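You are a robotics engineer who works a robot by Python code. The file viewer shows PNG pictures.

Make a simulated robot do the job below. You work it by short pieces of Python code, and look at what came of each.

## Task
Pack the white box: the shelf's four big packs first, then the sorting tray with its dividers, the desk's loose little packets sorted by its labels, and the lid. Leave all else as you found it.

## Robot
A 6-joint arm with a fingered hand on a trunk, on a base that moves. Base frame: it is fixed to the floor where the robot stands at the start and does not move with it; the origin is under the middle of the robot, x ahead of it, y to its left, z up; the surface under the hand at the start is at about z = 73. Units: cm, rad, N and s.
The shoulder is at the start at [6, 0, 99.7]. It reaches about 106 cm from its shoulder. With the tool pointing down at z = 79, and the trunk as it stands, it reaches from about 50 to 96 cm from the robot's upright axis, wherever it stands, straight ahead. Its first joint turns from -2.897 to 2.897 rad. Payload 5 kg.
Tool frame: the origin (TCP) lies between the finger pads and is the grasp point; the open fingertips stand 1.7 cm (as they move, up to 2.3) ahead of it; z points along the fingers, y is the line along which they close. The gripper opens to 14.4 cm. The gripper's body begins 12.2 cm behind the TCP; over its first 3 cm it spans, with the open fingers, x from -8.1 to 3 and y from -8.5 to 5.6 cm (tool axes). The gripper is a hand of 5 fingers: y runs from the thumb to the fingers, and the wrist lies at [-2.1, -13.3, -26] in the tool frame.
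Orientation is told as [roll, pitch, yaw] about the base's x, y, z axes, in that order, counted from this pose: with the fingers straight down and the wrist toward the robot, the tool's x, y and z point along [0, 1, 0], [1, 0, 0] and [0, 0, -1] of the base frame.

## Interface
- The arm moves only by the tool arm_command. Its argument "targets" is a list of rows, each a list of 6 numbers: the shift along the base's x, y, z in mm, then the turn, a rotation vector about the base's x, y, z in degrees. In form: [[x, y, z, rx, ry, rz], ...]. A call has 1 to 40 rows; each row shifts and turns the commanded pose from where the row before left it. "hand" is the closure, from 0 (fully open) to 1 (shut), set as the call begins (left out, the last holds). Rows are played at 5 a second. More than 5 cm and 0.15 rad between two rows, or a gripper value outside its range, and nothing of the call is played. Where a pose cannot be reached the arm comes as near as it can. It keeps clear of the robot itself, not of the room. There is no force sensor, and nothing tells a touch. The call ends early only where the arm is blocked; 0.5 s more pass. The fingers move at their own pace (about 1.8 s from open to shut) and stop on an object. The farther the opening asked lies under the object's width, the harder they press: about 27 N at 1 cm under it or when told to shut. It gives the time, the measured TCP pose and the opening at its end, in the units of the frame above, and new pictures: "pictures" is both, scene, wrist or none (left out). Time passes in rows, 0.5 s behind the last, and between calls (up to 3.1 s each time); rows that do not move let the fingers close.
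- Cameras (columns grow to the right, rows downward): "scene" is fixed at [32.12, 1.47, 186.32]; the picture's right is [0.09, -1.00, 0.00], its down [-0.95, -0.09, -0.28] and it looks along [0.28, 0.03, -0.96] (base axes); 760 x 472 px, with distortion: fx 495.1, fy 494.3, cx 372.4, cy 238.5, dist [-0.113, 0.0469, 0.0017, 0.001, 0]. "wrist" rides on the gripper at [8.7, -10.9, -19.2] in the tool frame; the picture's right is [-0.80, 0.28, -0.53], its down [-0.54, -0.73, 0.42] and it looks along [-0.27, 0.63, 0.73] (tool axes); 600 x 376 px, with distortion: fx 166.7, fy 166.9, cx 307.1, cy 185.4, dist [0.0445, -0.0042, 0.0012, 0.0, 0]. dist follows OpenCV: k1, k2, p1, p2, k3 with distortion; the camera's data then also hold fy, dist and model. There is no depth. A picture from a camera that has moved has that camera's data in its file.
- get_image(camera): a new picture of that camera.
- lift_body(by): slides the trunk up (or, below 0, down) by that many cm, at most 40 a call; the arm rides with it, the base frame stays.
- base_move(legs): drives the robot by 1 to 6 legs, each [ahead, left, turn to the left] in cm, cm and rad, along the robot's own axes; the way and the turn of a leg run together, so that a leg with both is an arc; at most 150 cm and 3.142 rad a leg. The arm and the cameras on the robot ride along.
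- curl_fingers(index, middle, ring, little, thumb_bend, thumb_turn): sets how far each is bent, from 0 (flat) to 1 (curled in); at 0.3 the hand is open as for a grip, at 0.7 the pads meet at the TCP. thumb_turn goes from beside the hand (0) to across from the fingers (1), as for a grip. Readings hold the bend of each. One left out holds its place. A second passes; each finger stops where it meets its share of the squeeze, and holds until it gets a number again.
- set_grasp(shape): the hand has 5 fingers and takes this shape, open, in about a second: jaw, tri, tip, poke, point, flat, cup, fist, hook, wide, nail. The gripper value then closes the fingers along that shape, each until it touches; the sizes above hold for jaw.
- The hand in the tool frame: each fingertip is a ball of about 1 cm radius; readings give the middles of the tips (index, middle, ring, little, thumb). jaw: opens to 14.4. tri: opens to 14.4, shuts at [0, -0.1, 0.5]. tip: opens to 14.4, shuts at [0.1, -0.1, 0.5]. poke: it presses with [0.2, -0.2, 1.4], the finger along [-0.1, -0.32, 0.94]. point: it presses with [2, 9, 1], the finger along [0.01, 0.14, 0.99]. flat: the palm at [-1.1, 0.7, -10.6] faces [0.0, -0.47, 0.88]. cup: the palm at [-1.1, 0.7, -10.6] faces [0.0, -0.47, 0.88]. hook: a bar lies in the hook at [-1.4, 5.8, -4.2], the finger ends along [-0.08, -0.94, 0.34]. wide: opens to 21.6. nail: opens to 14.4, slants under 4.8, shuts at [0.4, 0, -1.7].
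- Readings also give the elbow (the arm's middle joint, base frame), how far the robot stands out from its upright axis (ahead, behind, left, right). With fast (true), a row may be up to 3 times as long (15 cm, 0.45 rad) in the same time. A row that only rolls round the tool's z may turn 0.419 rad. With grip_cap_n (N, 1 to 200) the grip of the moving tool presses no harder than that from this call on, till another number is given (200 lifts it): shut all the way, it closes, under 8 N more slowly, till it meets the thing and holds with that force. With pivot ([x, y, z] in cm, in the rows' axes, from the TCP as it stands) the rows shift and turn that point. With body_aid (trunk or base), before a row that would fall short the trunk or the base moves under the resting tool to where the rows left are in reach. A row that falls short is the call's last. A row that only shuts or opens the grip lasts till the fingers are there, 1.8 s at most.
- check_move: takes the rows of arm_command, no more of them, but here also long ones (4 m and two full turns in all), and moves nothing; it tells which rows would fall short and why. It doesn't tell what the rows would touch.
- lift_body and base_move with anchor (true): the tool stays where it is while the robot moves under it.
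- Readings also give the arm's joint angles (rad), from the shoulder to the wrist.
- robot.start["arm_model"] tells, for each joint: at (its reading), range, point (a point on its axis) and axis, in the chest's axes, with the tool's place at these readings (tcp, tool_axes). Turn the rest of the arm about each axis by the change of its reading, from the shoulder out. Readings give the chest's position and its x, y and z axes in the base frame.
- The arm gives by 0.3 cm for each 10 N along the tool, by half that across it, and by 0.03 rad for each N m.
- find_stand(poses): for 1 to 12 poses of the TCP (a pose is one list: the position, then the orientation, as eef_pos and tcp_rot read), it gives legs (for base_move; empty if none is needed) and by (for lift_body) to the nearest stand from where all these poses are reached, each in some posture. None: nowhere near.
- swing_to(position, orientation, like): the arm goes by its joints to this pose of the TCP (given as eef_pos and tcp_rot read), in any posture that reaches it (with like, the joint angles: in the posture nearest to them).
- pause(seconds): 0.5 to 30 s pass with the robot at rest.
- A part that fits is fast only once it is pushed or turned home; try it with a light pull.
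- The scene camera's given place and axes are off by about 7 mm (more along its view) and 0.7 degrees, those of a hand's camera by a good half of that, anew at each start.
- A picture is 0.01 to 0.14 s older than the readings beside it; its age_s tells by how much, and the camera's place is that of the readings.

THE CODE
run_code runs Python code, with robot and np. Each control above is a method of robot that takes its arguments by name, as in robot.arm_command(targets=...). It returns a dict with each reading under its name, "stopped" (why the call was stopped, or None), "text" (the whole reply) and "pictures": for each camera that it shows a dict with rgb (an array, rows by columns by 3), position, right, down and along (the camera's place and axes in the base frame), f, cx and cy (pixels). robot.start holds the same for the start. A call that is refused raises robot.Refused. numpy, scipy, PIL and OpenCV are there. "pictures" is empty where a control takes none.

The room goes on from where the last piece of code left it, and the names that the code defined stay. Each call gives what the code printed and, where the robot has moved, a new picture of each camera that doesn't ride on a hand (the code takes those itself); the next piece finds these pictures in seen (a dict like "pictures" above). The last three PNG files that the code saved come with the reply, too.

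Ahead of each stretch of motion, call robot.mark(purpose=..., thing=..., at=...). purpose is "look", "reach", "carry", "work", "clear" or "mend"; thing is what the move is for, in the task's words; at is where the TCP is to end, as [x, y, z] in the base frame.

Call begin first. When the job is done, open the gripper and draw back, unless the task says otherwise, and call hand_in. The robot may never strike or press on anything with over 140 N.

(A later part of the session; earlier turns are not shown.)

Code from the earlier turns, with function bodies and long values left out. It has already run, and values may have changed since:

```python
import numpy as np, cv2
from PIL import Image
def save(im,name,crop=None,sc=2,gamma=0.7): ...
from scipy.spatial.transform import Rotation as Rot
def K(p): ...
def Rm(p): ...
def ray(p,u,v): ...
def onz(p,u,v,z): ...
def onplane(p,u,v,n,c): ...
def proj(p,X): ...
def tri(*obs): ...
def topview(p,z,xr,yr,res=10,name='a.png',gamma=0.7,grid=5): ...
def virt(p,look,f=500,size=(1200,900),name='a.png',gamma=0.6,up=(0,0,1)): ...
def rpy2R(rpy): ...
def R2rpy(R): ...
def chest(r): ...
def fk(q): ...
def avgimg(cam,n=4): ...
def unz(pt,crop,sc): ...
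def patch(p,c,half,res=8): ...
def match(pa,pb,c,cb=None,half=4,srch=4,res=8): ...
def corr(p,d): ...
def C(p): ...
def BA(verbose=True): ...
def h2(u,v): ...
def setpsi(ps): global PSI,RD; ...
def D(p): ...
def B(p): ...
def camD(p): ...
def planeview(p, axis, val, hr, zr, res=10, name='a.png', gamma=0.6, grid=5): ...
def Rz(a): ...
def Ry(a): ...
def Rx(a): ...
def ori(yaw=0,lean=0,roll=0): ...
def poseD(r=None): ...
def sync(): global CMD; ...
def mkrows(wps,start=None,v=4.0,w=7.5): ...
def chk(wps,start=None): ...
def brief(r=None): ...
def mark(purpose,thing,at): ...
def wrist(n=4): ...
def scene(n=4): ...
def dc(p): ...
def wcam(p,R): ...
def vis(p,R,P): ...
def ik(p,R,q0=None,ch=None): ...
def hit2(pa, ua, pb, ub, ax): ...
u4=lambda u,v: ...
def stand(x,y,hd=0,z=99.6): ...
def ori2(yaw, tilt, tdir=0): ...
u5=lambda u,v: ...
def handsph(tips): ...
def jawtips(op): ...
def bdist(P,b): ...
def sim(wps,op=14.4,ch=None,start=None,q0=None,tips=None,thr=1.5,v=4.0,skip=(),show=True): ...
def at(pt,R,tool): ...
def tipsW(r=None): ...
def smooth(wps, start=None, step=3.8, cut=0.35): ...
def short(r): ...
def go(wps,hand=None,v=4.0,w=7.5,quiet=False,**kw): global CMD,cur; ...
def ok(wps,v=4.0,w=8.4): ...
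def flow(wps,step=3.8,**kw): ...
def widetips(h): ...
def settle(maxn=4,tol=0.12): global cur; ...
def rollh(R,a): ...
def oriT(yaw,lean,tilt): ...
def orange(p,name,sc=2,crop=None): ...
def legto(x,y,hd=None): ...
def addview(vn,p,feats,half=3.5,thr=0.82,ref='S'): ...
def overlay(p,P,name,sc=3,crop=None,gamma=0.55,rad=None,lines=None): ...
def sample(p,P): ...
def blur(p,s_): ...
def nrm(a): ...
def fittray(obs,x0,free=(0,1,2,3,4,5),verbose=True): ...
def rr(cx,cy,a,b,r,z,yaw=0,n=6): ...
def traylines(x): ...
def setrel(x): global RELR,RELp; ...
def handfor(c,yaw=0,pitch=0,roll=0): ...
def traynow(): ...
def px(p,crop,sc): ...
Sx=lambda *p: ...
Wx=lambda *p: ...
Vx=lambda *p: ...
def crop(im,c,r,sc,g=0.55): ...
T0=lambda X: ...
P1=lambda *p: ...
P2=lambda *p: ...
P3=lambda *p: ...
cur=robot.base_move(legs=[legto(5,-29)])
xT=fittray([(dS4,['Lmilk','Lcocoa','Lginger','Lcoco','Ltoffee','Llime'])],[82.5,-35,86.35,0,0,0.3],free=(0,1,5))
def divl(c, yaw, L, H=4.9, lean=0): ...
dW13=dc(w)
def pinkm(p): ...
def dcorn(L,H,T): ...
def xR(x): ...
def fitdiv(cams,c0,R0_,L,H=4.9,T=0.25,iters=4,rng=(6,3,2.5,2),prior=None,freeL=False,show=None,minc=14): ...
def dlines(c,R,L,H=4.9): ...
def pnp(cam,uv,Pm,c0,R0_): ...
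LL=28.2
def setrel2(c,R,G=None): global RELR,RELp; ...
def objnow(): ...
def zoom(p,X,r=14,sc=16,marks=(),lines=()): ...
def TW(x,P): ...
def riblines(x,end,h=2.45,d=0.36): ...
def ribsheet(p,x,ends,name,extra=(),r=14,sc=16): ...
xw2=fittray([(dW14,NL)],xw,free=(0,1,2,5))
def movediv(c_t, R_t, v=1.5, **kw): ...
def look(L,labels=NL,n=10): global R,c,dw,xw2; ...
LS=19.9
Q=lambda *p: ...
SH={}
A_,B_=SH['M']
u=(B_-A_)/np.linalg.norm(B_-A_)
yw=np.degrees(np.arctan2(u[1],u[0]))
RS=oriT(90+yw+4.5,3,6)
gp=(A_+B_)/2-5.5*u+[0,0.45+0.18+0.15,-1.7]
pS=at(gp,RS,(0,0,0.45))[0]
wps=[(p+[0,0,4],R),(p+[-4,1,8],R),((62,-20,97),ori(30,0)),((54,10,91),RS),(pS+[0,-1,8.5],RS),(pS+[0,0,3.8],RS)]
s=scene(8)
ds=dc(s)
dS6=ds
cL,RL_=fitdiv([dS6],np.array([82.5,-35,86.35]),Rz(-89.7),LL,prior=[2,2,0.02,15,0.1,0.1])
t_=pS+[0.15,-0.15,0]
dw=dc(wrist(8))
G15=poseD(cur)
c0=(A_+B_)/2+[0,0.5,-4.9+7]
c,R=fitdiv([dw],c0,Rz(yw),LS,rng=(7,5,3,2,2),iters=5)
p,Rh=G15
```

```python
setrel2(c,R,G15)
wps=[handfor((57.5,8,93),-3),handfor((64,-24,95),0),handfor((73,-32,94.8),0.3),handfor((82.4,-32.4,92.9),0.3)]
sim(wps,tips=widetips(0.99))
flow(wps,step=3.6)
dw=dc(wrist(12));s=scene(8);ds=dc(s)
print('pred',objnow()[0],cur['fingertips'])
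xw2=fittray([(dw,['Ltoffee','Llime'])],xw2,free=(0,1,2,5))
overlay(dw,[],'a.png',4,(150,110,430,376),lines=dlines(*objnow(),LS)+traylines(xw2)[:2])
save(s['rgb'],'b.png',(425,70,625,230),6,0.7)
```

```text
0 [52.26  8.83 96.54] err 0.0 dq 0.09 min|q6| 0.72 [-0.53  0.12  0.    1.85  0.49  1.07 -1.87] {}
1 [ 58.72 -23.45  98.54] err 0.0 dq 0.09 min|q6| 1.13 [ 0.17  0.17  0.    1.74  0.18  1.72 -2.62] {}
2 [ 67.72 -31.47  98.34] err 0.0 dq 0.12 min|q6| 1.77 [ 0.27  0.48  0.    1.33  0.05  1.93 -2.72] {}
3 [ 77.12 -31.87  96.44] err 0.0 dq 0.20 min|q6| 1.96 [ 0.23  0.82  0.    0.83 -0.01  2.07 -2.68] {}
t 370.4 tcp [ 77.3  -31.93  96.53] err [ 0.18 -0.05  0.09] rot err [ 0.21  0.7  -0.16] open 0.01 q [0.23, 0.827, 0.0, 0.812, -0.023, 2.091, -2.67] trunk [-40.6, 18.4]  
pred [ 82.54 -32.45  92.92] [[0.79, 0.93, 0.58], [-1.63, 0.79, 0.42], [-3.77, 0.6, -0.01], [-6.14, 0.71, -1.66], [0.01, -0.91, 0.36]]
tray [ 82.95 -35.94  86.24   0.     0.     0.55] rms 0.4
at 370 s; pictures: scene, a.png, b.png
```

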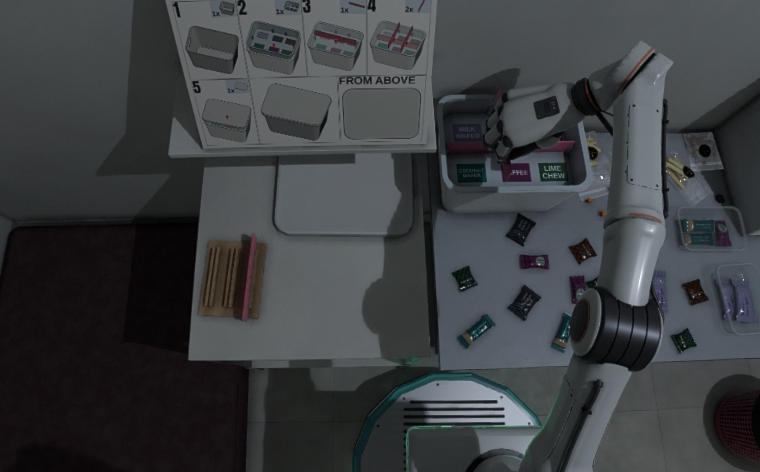

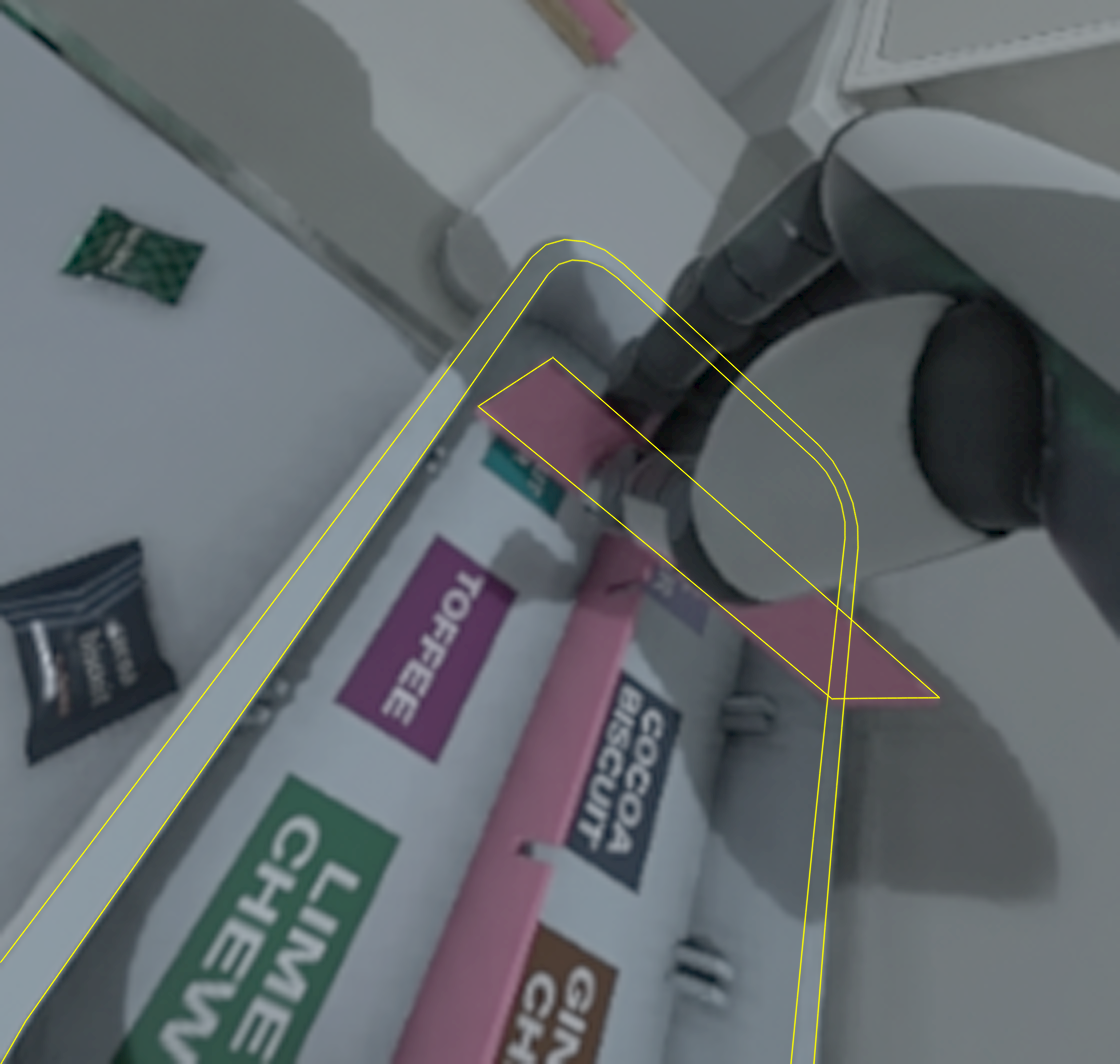

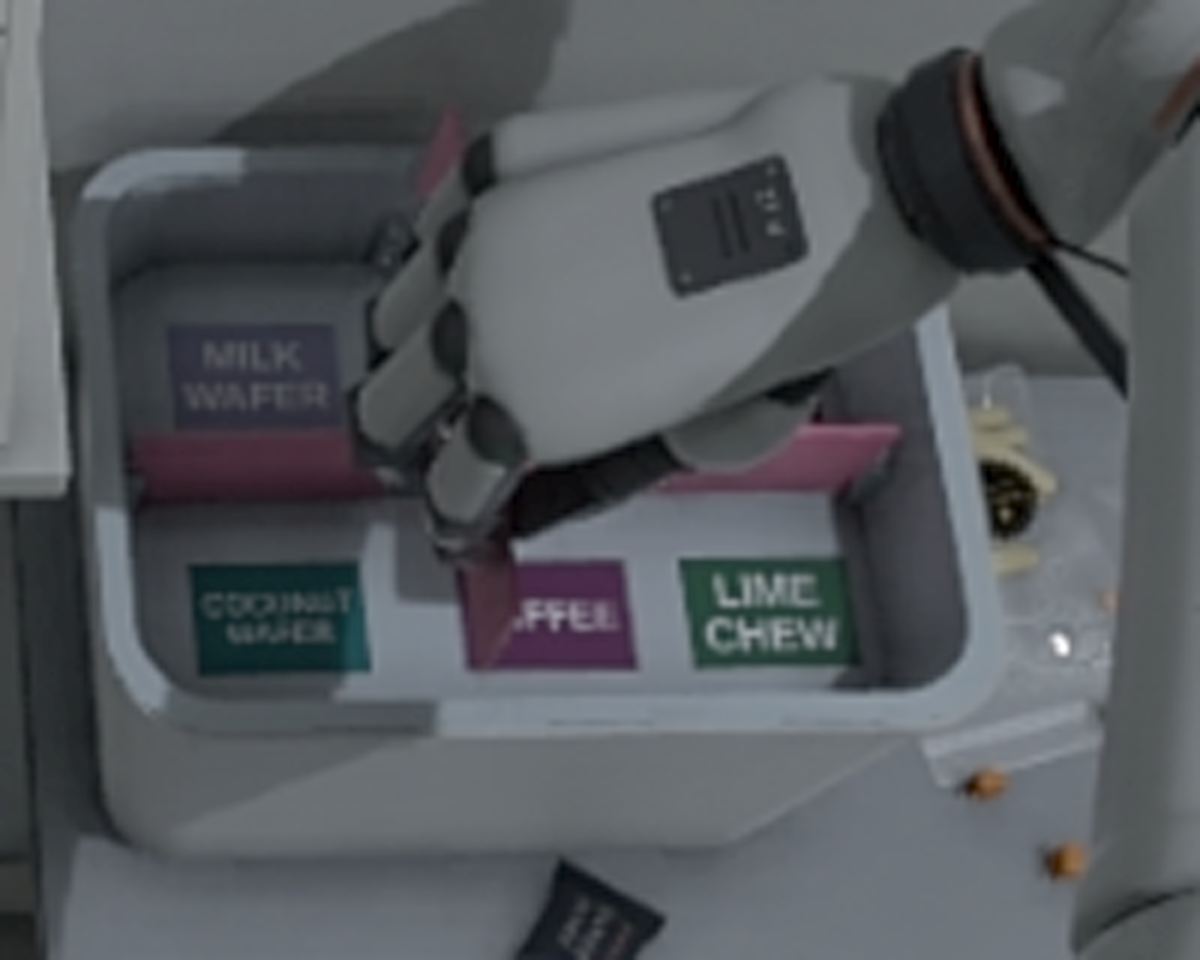

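```python
dw=dc(wrist(20));W16=dw
c,R=fitdiv([dw],*objnow(),LS,rng=(3,2.5,2,2));setrel2(c,R)
xw2=fittray([(dw,['Ltoffee','Llime'])],xw2,free=(0,1,2,5))
def riblines(x,end,h=2.45,d=0.36):
    if end in'LR':
        sg=1 if end=='L' else -1
        return [TW(x,[[a+.1,sg*14.65,h],[a+.1,sg*13.82,h],[a+.1,sg*13.82,0]]) for a in(-d,d)]
    y=2.97 if end[1]=='1' else -5.98
    if end[0]=='s': return [TW(x,[[0.1,y+a,4.9],[0.1,y+a,2.45]]) for a in(-.25,.25)]
    sg=-1 if end[0]=='n' else 1
    return [TW(x,[[sg*10.35+.05,y+a,h],[sg*9.58+.05,y+a,h],[sg*9.58+.05,y+a,0]]) for a in(-d,d)]
ribsheet(dw,xw2,['n1','s1','f1'],'a.png',r=13,sc=16)
ribsheet(dw,xw2,['n2','s2','f2'],'b.png',r=13,sc=16)
print(dw['position'])
```

```text
div c [ 82.59 -32.56  92.83] ends [ 72.64 -32.57  92.84] [ 92.54 -32.55  92.83] up [ 0. -0.  1.] L,H [19.9  4.9] n [46] med 0.1
tray [ 82.95 -35.94  86.24   0.     0.     0.55] rms 0.4
[ 68.22 -45.21 113.94]
at 370 s; pictures: a.png, b.png
```

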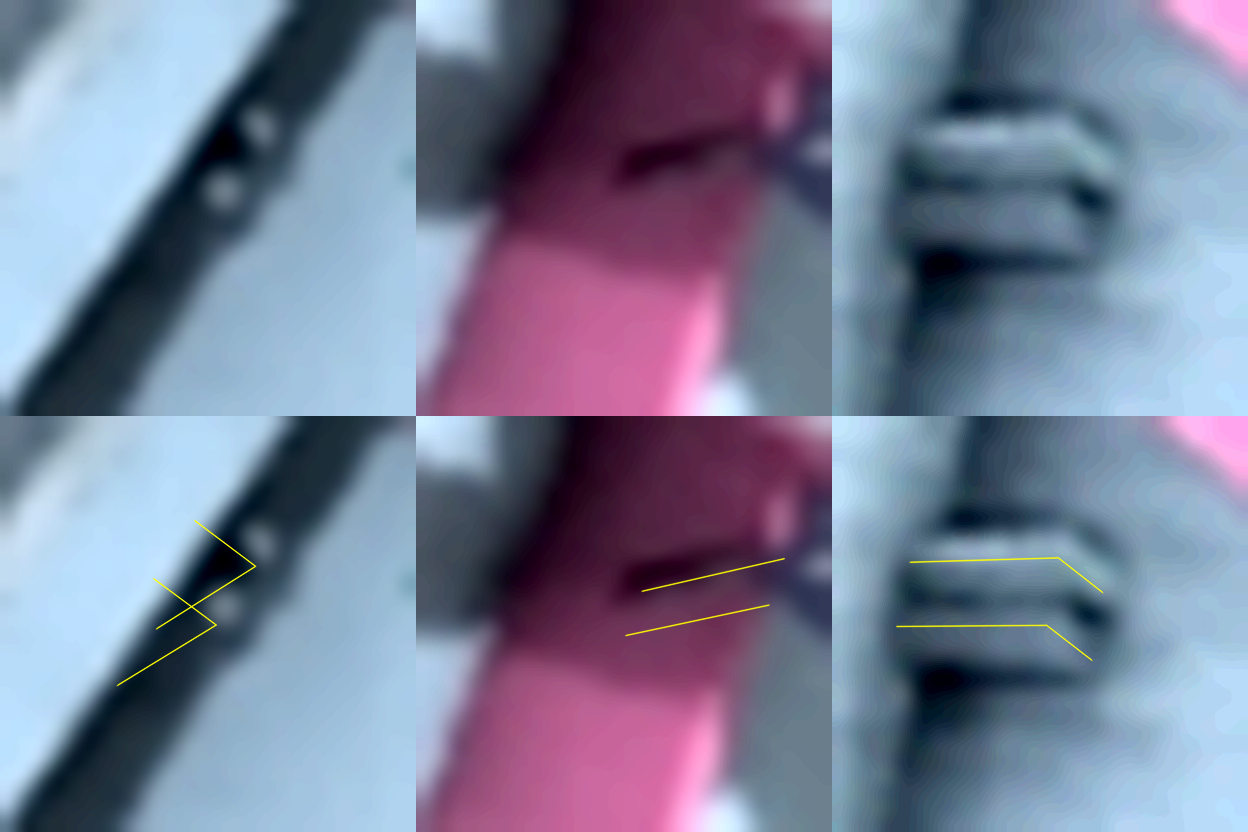

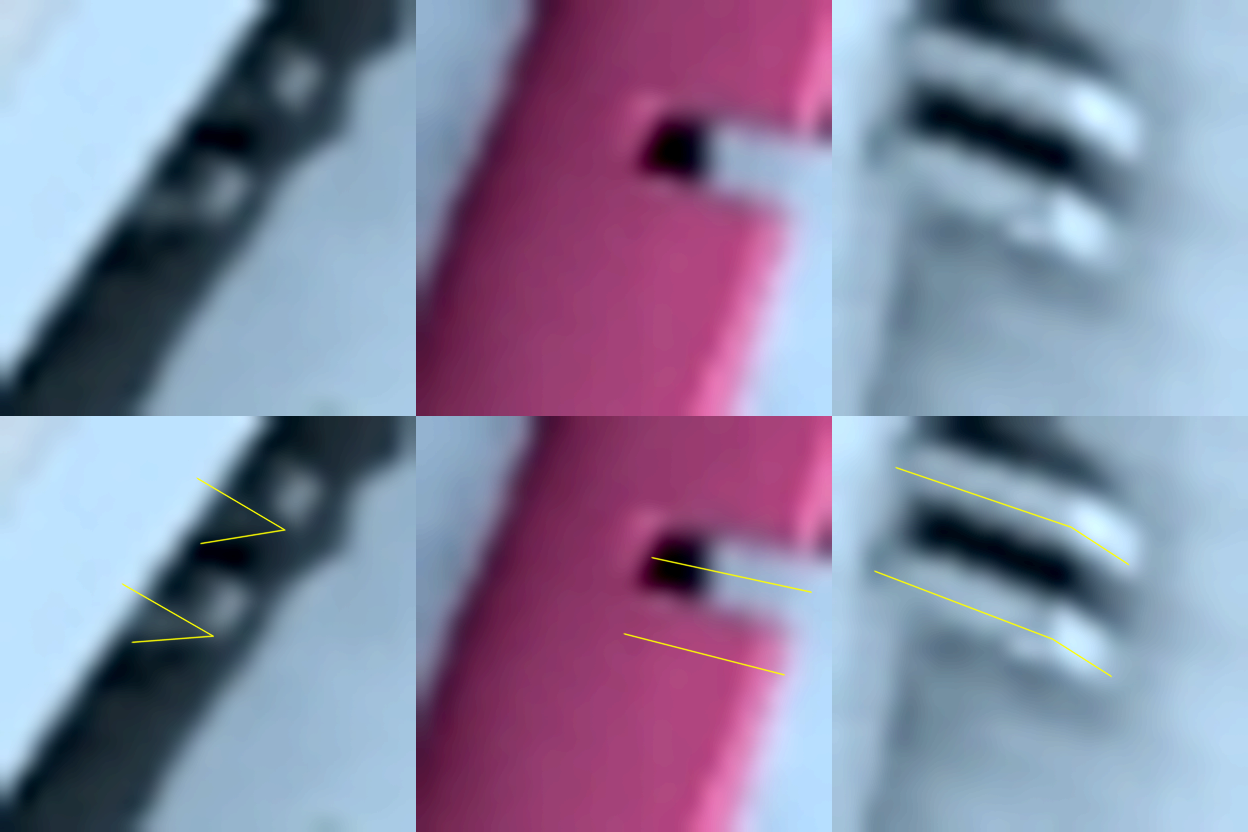

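```python
ds=dc(scene(20))
xT=fittray([(dS6,['Lmilk','Lcocoa','Lginger','Lcoco','Ltoffee','Llime'])],xT,free=(0,1,5))
def rel(x,c,R): Rt=xR(x);return (c-x[:3])@Rt,Rt.T@R
cr,Rr=rel(xw2,c,R);print('wrist rel',cr,np.degrees(np.arctan2(Rr[1,0],Rr[0,0])))
cs0=TW(xT,[cr])[0];Rs0=xR(xT)@Rr
Ls=dlines(cs0,Rs0,LS)[0]
a=[zoom(ds,Ls[i],14,16,lines=[Ls] if k else []) for k in(0,1) for i in(0,2)]
a2=[zoom(dS6,riblines(xT,e)[0][1],14,16,lines=riblines(xT,e) if k else []) for k in(0,1) for e in('f1',)]
Image.fromarray(np.vstack([np.hstack(a[:2]+a2[:1]),np.hstack(a[2:]+a2[1:])])).save('a.png')
```

```text
tray [ 82.5  -34.95  86.35   0.     0.     0.34] rms 0.45
wrist rel [-0.32  3.38  6.59] -0.4880993389411663
at 370 s; pictures: a.png
```

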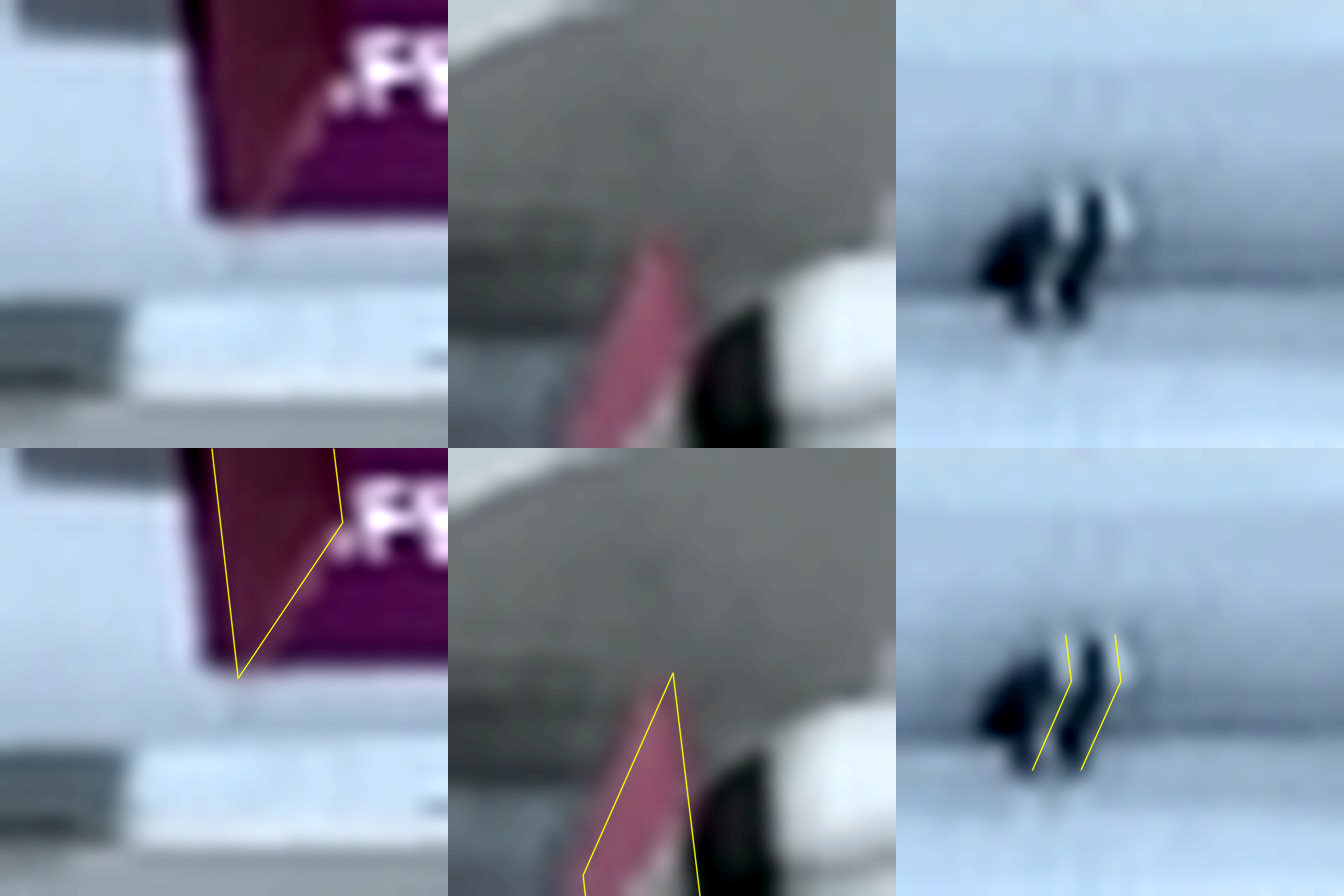

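```python
BIAS=np.array([0.07,0.06,-0.1])
def relnow(): cr,Rr=rel(xw2,*objnow());return cr+BIAS,Rr
def torel(t,yaw,v): return movediv(TW(xw2,[np.array(t)-BIAS])[0],xR(xw2)@Rz(yaw),v)
def look2(labels=('Ltoffee','Llime')):
    rel0=(RELp.copy(),RELR.copy());look(LS,list(labels),12);cr,Rr=relnow()
    print('rel',cr,'near',cr-Rr[:,0]*LS/2,'far',cr+Rr[:,0]*LS/2,'up',Rr[:,2],'slip',RELp-rel0[0],Rot.from_matrix(RELR@rel0[1].T).as_rotvec(degrees=True))
go([torel([0.03,3.17,5.3],-0.2,0.7)])
look2()
overlay(dw,[],'a.png',6,(240,170,400,330),lines=dlines(c,R,LS))
```

```text
t 371.1 tcp [ 77.59 -32.24  95.28] err [ 0.19 -0.09  0.04] rot err [-0.05  0.15  0.03] open 0.01 q [0.23, 0.84, 0.0, 0.817, -0.016, 2.061, -2.681] trunk [-40.6, 18.4]  
div c [ 82.94 -32.93  91.77] ends [ 72.99 -33.07  91.77] [ 92.89 -32.78  91.78] up [-0.    0.01  1.  ] L,H [19.9  4.9] n [45] med 0.08
tray [ 82.9  -35.93  86.32   0.     0.     0.51] rms 0.43
rel [0.13 3.06 5.35] near [-9.82  3.01  5.35] far [10.08  3.12  5.36] up [-0.  0.  1.] slip [-0.02 -0.06 -0.13] [-0.08  0.54 -0.24]
at 371 s; pictures: scene, a.png
```

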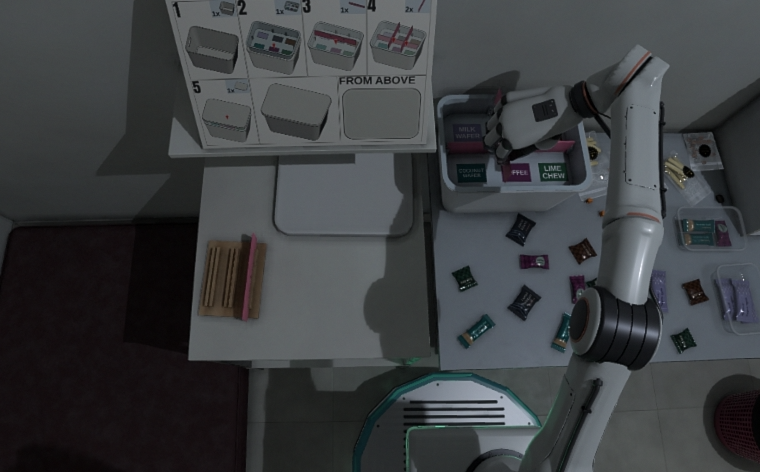

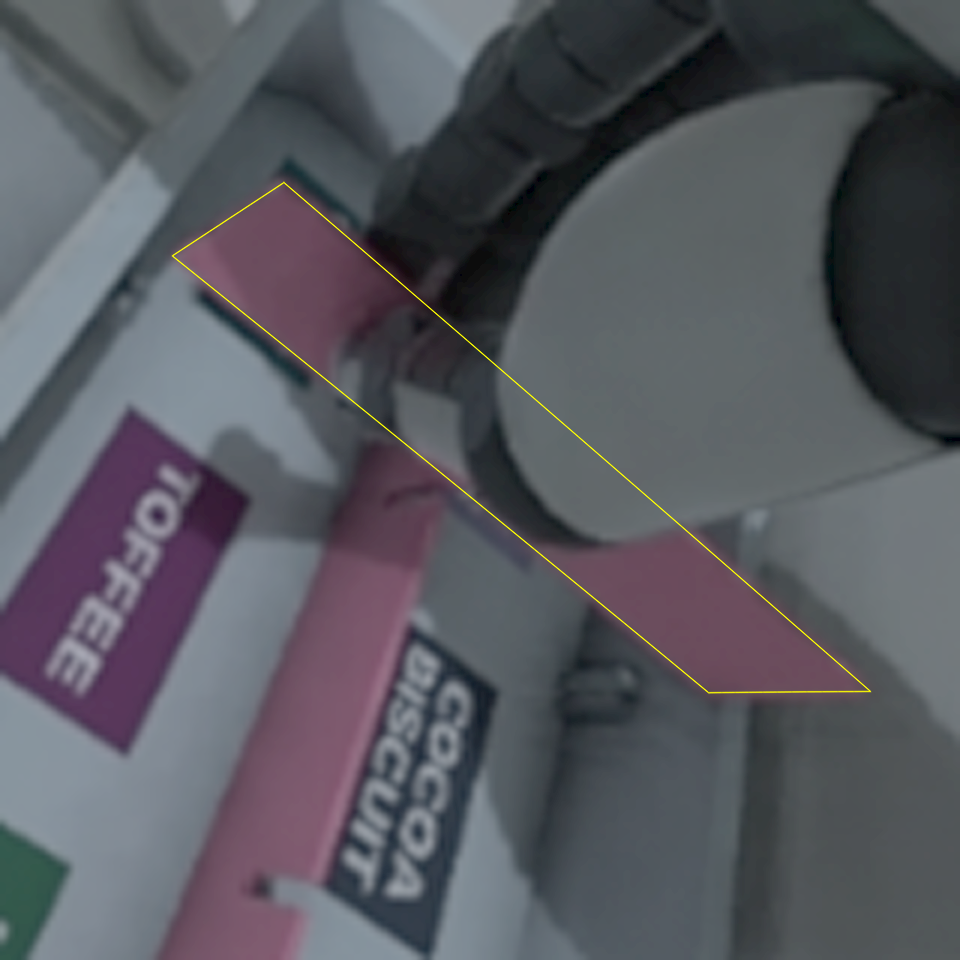

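```python
mark('work','short divider',poseD(cur)[0]-[0,0,5.3])
go([torel([0.05,3.15,5.05],-0.15,0.3),torel([0.05,3.16,3.0],-0.15,0.55)])
look2();print(cur['fingertips'])
overlay(dw,[],'a.png',6,(240,170,400,330),lines=dlines(c,R,LS))
ribsheet(dw,xw2,['n1','s1','f1'],'b.png',r=13,sc=16,extra=[np.linspace(c-R[:,0]*LS/2,c+R[:,0]*LS/2,30)])
```

```text
t 372.7 tcp [ 77.39 -31.97  92.98] err [0.07 0.06 0.08] rot err [ 0.12  0.29 -0.06] open 0.01 q [0.232, 0.831, 0.0, 0.89, 0.03, 1.988, -2.67] trunk [-40.6, 18.4]  
div c [ 82.52 -32.66  89.68] ends [ 72.57 -32.79  89.81] [ 92.47 -32.53  89.56] up [ 0.01 -0.01  1.  ] L,H [19.9  4.9] n [43] med 0.11
tray [ 82.77 -35.84  86.41   0.     0.     0.35] rms 0.48
rel [-0.16  3.24  3.17] near [-10.11   3.17   3.3 ] far [9.79 3.31 3.05] up [ 0.01 -0.01  1.  ] slip [ 0.18  0.05 -0.24] [-0.33  0.59 -0.42]
[[0.79, 0.93, 0.58], [-1.63, 0.79, 0.42], [-3.89, 0.51, 0.07], [-6.14, 0.71, -1.66], [0.01, -0.91, 0.36]]
at 373 s; pictures: scene, a.png, b.png
```

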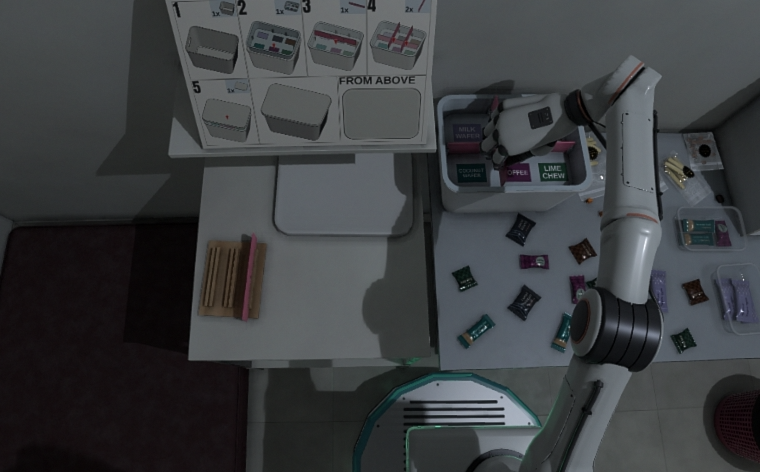

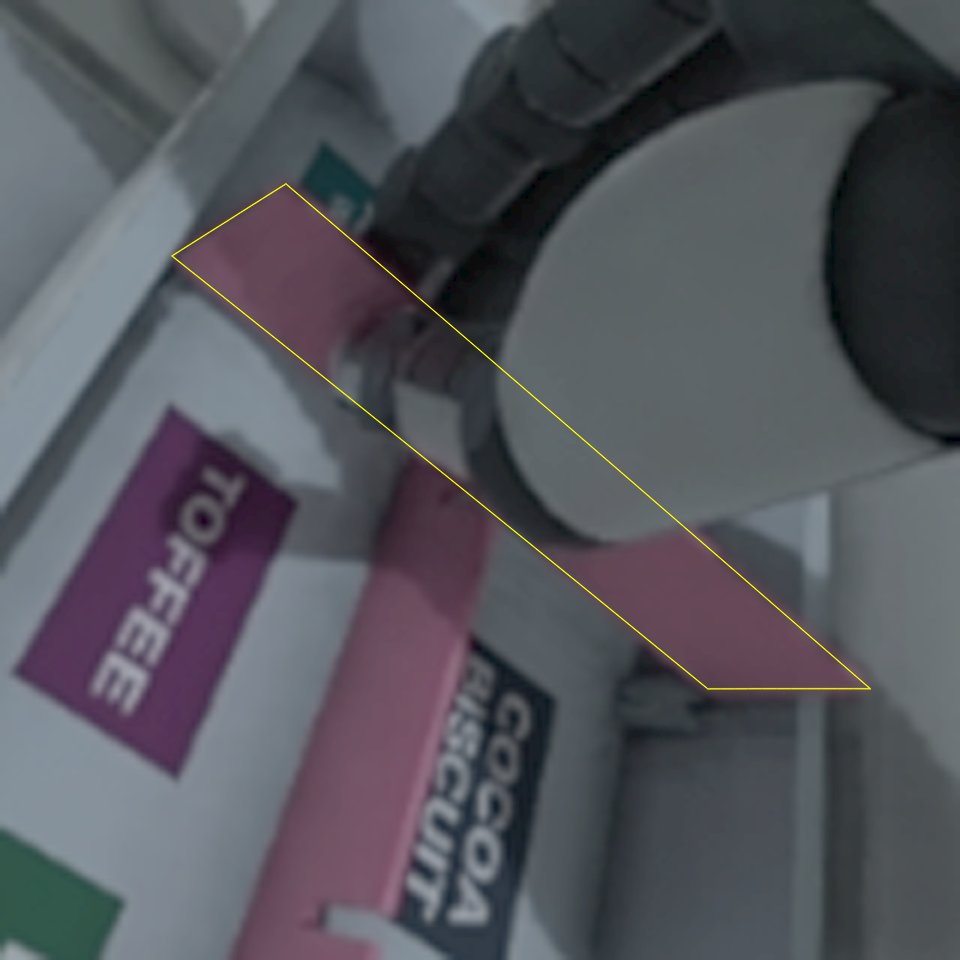

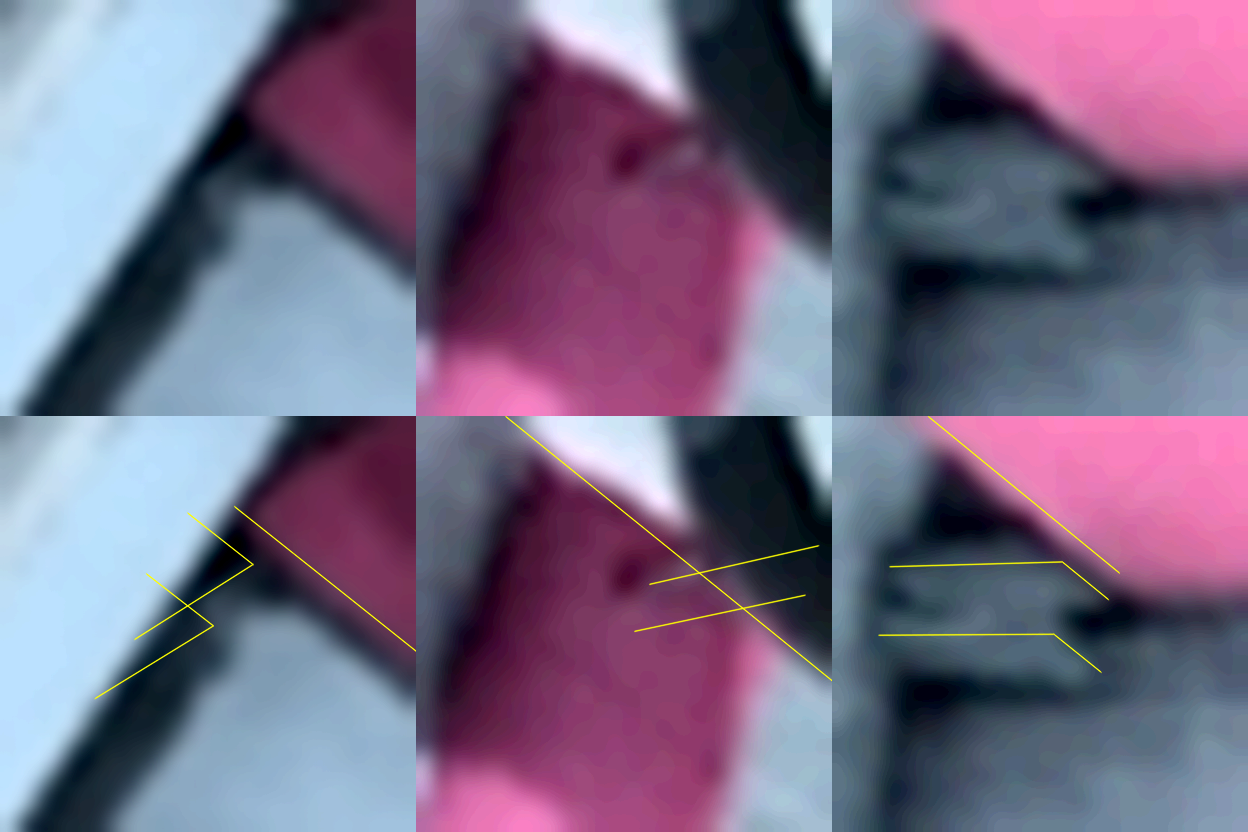

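```python
dwp=dw;c_,R_=objnow()
go([movediv(c_+[0.08,-0.06,-0.3],Rz(-0.3)@R_,0.3),movediv(c_+[0.08,-0.06,-1.5],Rz(-0.3)@R_,0.3)])
look2();print(cur['fingertips'])
overlay(dw,[],'a.png',6,(240,170,400,330),lines=dlines(c,R,LS))
```

```text
t 374.3 tcp [ 77.49 -31.94  91.78] err [0.09 0.12 0.38] rot err [-0.03  0.04  0.34] open 0.0 q [0.23, 0.84, 0.0, 0.906, 0.047, 1.957, -2.672] trunk [-40.6, 18.4]  
div c [ 83.03 -32.34  88.65] ends [ 73.1  -32.67  88.18] [ 92.96 -32.01  89.12] up [-0.05  0.    1.  ] L,H [19.9  4.9] n [43] med 0.1
tray [ 82.97 -35.68  86.23   0.     0.     0.07] rms 0.49
rel [0.13 3.4  2.32] near [-9.8   3.09  1.85] far [10.06  3.72  2.79] up [-0.05  0.    1.  ] slip [-0.44  0.25 -0.09] [ 0.68 -3.06 -1.3 ]
[[0.85, 0.78, 0.57], [-1.63, 0.79, 0.42], [-3.96, 0.57, -0.1], [-6.14, 0.71, -1.66], [-0.05, -1.13, 0.28]]
at 374 s; pictures: scene, a.png
```

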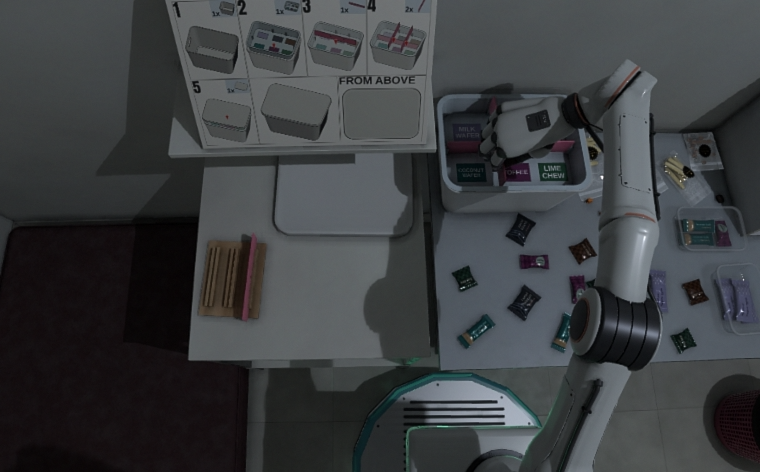

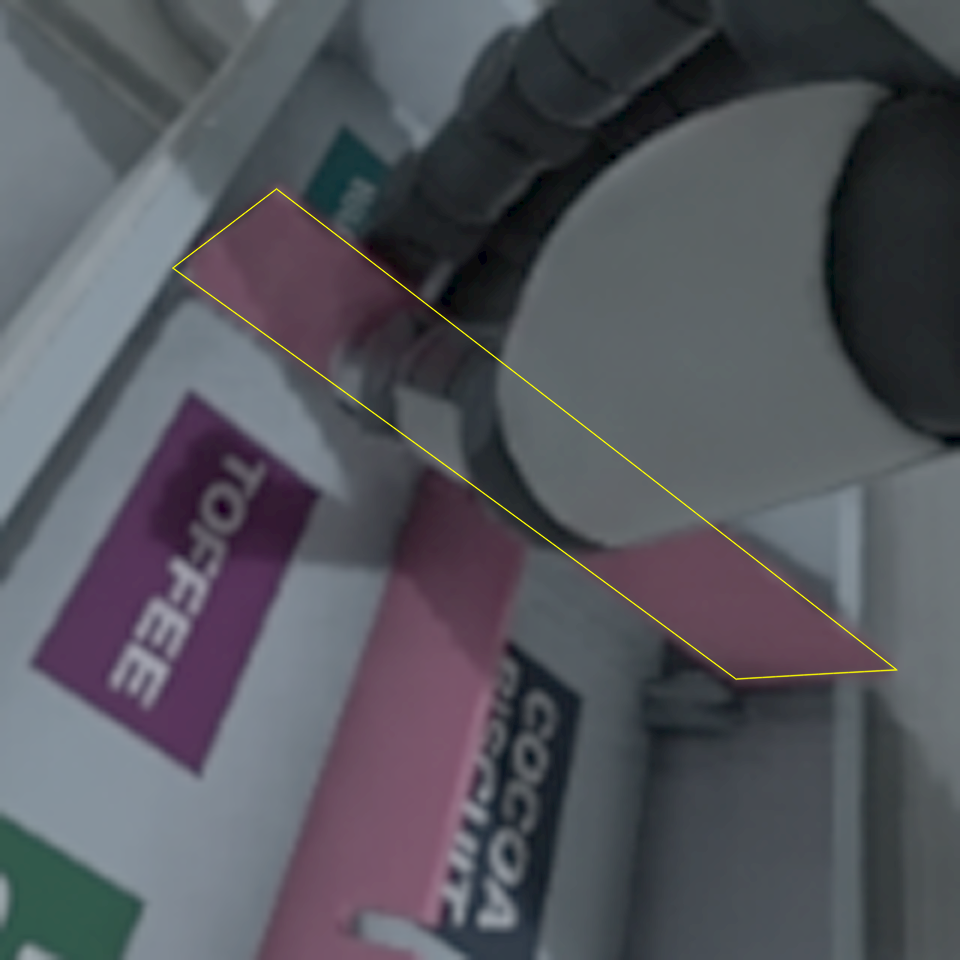

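```python
dw=dc(wrist(20));ds=dc(scene(20))
ribsheet(dw,xw2,['n1','s1','f1'],'a.png',r=13,sc=16,extra=[np.linspace(c-R[:,0]*LS/2,c+R[:,0]*LS/2,30)])
cr,Rr=rel(xw2,c,R);cs0=TW(xT,[cr])[0];Rs0=xR(xT)@Rr;Ls=dlines(cs0,Rs0,LS)[0]
ribsheet(ds,xT,['n1','f1'],'b.png',r=14,sc=16,extra=[Ls])
```

```text
at 374 s; pictures: a.png, b.png
```

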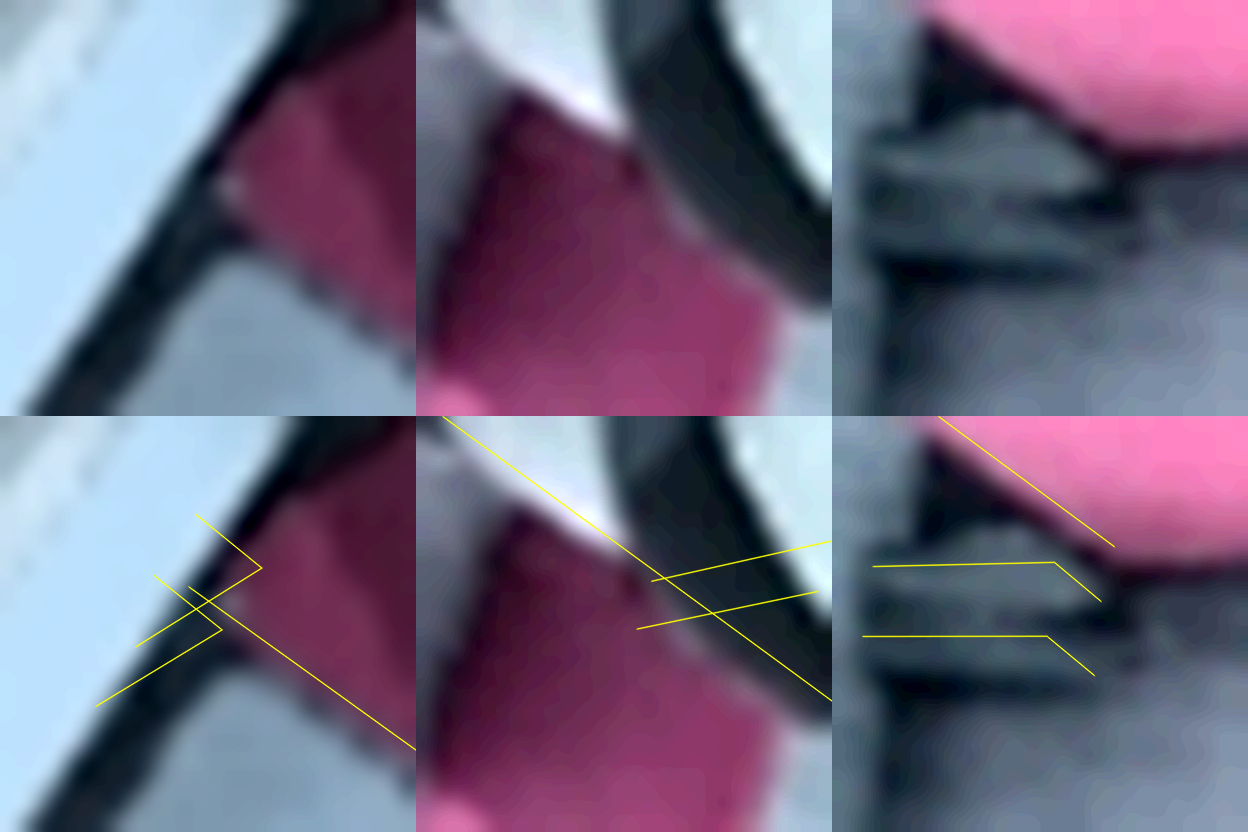

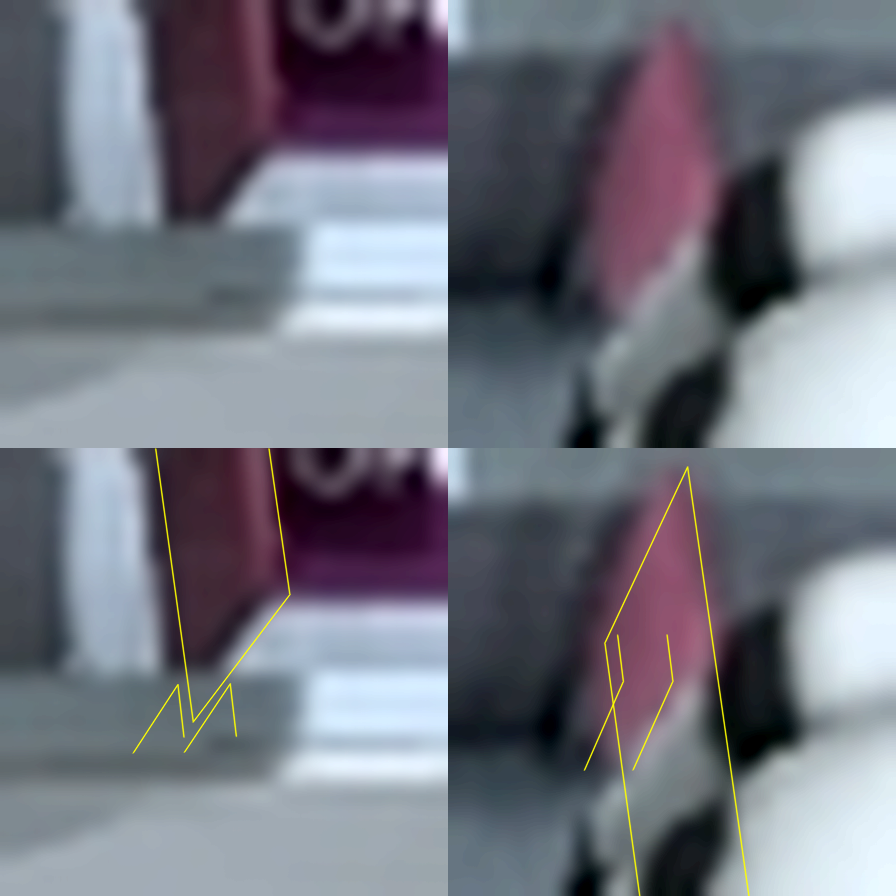

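```python
p,Rh=CMD
go([(p+[0,0,0.45],Rh,0.45),(p+[0,-0.27,0.45],Rz(-0.6)@Rh,0.3)])
look2();print(cur['fingertips'])
ribsheet(dw,xw2,['n1','s1','f1'],'a.png',r=13,sc=16,extra=[np.linspace(c-R[:,0]*LS/2,c+R[:,0]*LS/2,30)])
```

```text
t 375.1 tcp [ 77.6  -32.29  91.94] err [0.2  0.04 0.09] rot err [ 0.04 -0.01  0.13] open 0.0 q [0.236, 0.834, 0.0, 0.911, 0.052, 1.95, -2.662] trunk [-40.6, 18.4]  
div c [ 83.   -32.78  88.58] ends [ 73.05 -32.94  88.39] [ 92.94 -32.63  88.77] up [-0.02 -0.01  1.  ] L,H [19.9  4.9] n [42] med 0.07
tray [ 82.95 -35.79  86.15   0.     0.     0.2 ] rms 0.46
rel [0.13 3.07 2.33] near [-9.82  2.94  2.15] far [10.07  3.19  2.52] up [-0.02 -0.01  1.  ] slip [ 0.17 -0.02  0.22] [-0.82  1.6   0.35]
[[0.86, 0.83, 0.67], [-1.62, 0.83, 0.44], [-3.88, 0.64, -0.04], [-6.14, 0.71, -1.66], [0.0, -1.0, 0.26]]
at 375 s; pictures: scene, a.png
```

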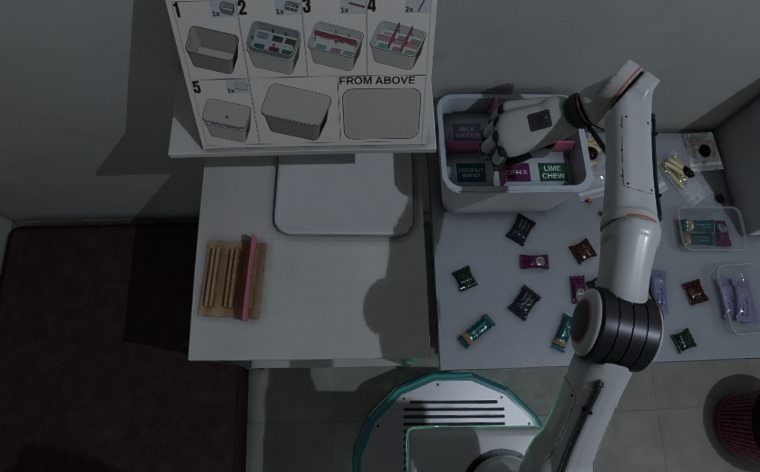

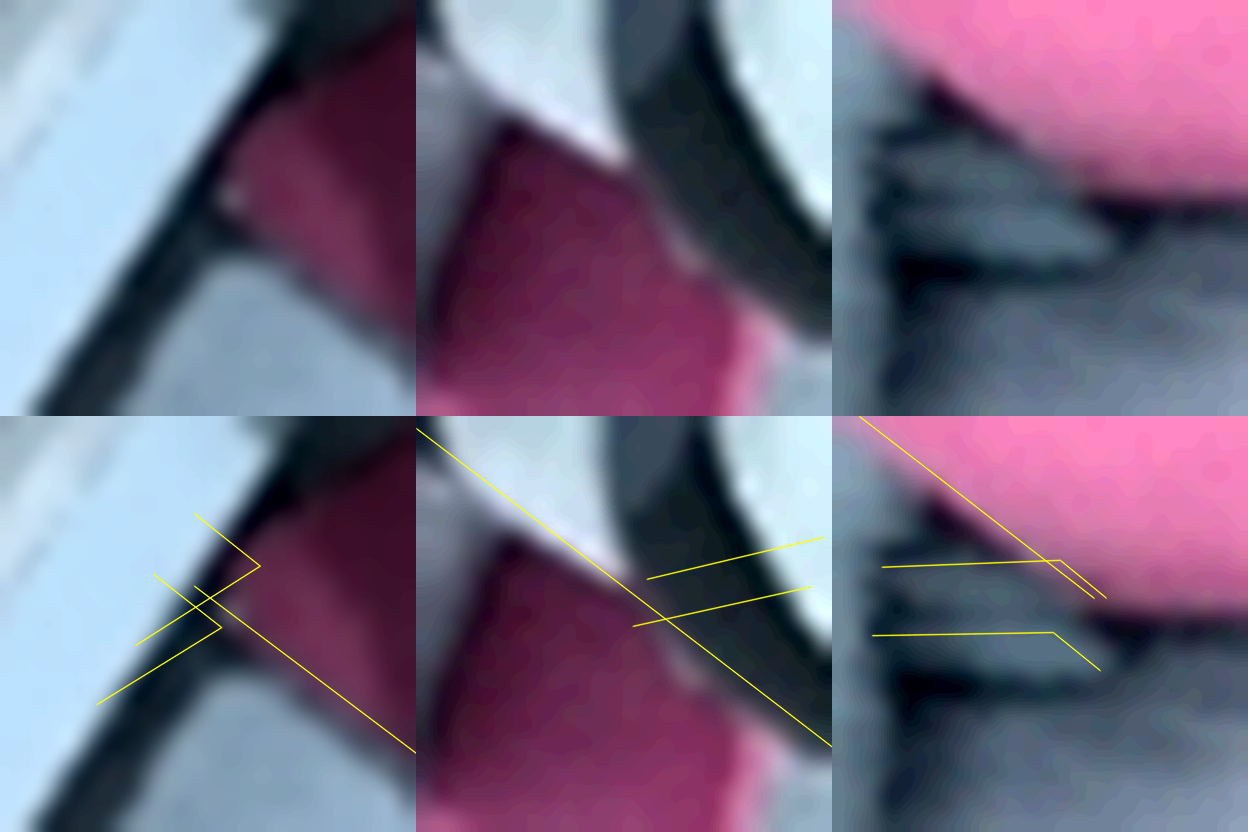

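```python
p,Rh=CMD
go([(p+[-0.05,0,-1.0],Rz(-0.15)@Rh,0.35)])
look2();print(cur['fingertips'])
overlay(dw,[],'a.png',6,(240,170,400,330),lines=dlines(c,R,LS))
```

```text
t 375.9 tcp [ 77.33 -32.32  90.89] err [-0.03  0.01  0.04] rot err [0.08 0.11 0.29] open 0.0 q [0.237, 0.833, 0.0, 0.937, 0.065, 1.923, -2.663] trunk [-40.6, 18.4]  
div c [ 82.95 -32.73  87.53] ends [ 73.   -32.82  87.29] [ 92.89 -32.64  87.77] up [-0.02 -0.01  1.  ] L,H [19.9  4.9] n [40] med 0.09
tray [ 82.97 -35.78  86.19   0.     0.     0.36] rms 0.52
rel [0.06 3.12 1.23] near [-9.89  3.09  0.99] far [10.01  3.14  1.47] up [-0.02 -0.01  1.  ] slip [-0.24  0.06  0.02] [ 0.08 -0.44  0.36]
[[0.86, 0.83, 0.67], [-1.62, 0.83, 0.44], [-3.88, 0.64, -0.04], [-6.14, 0.71, -1.66], [0.0, -1.0, 0.26]]
at 376 s; pictures: scene, a.png
```

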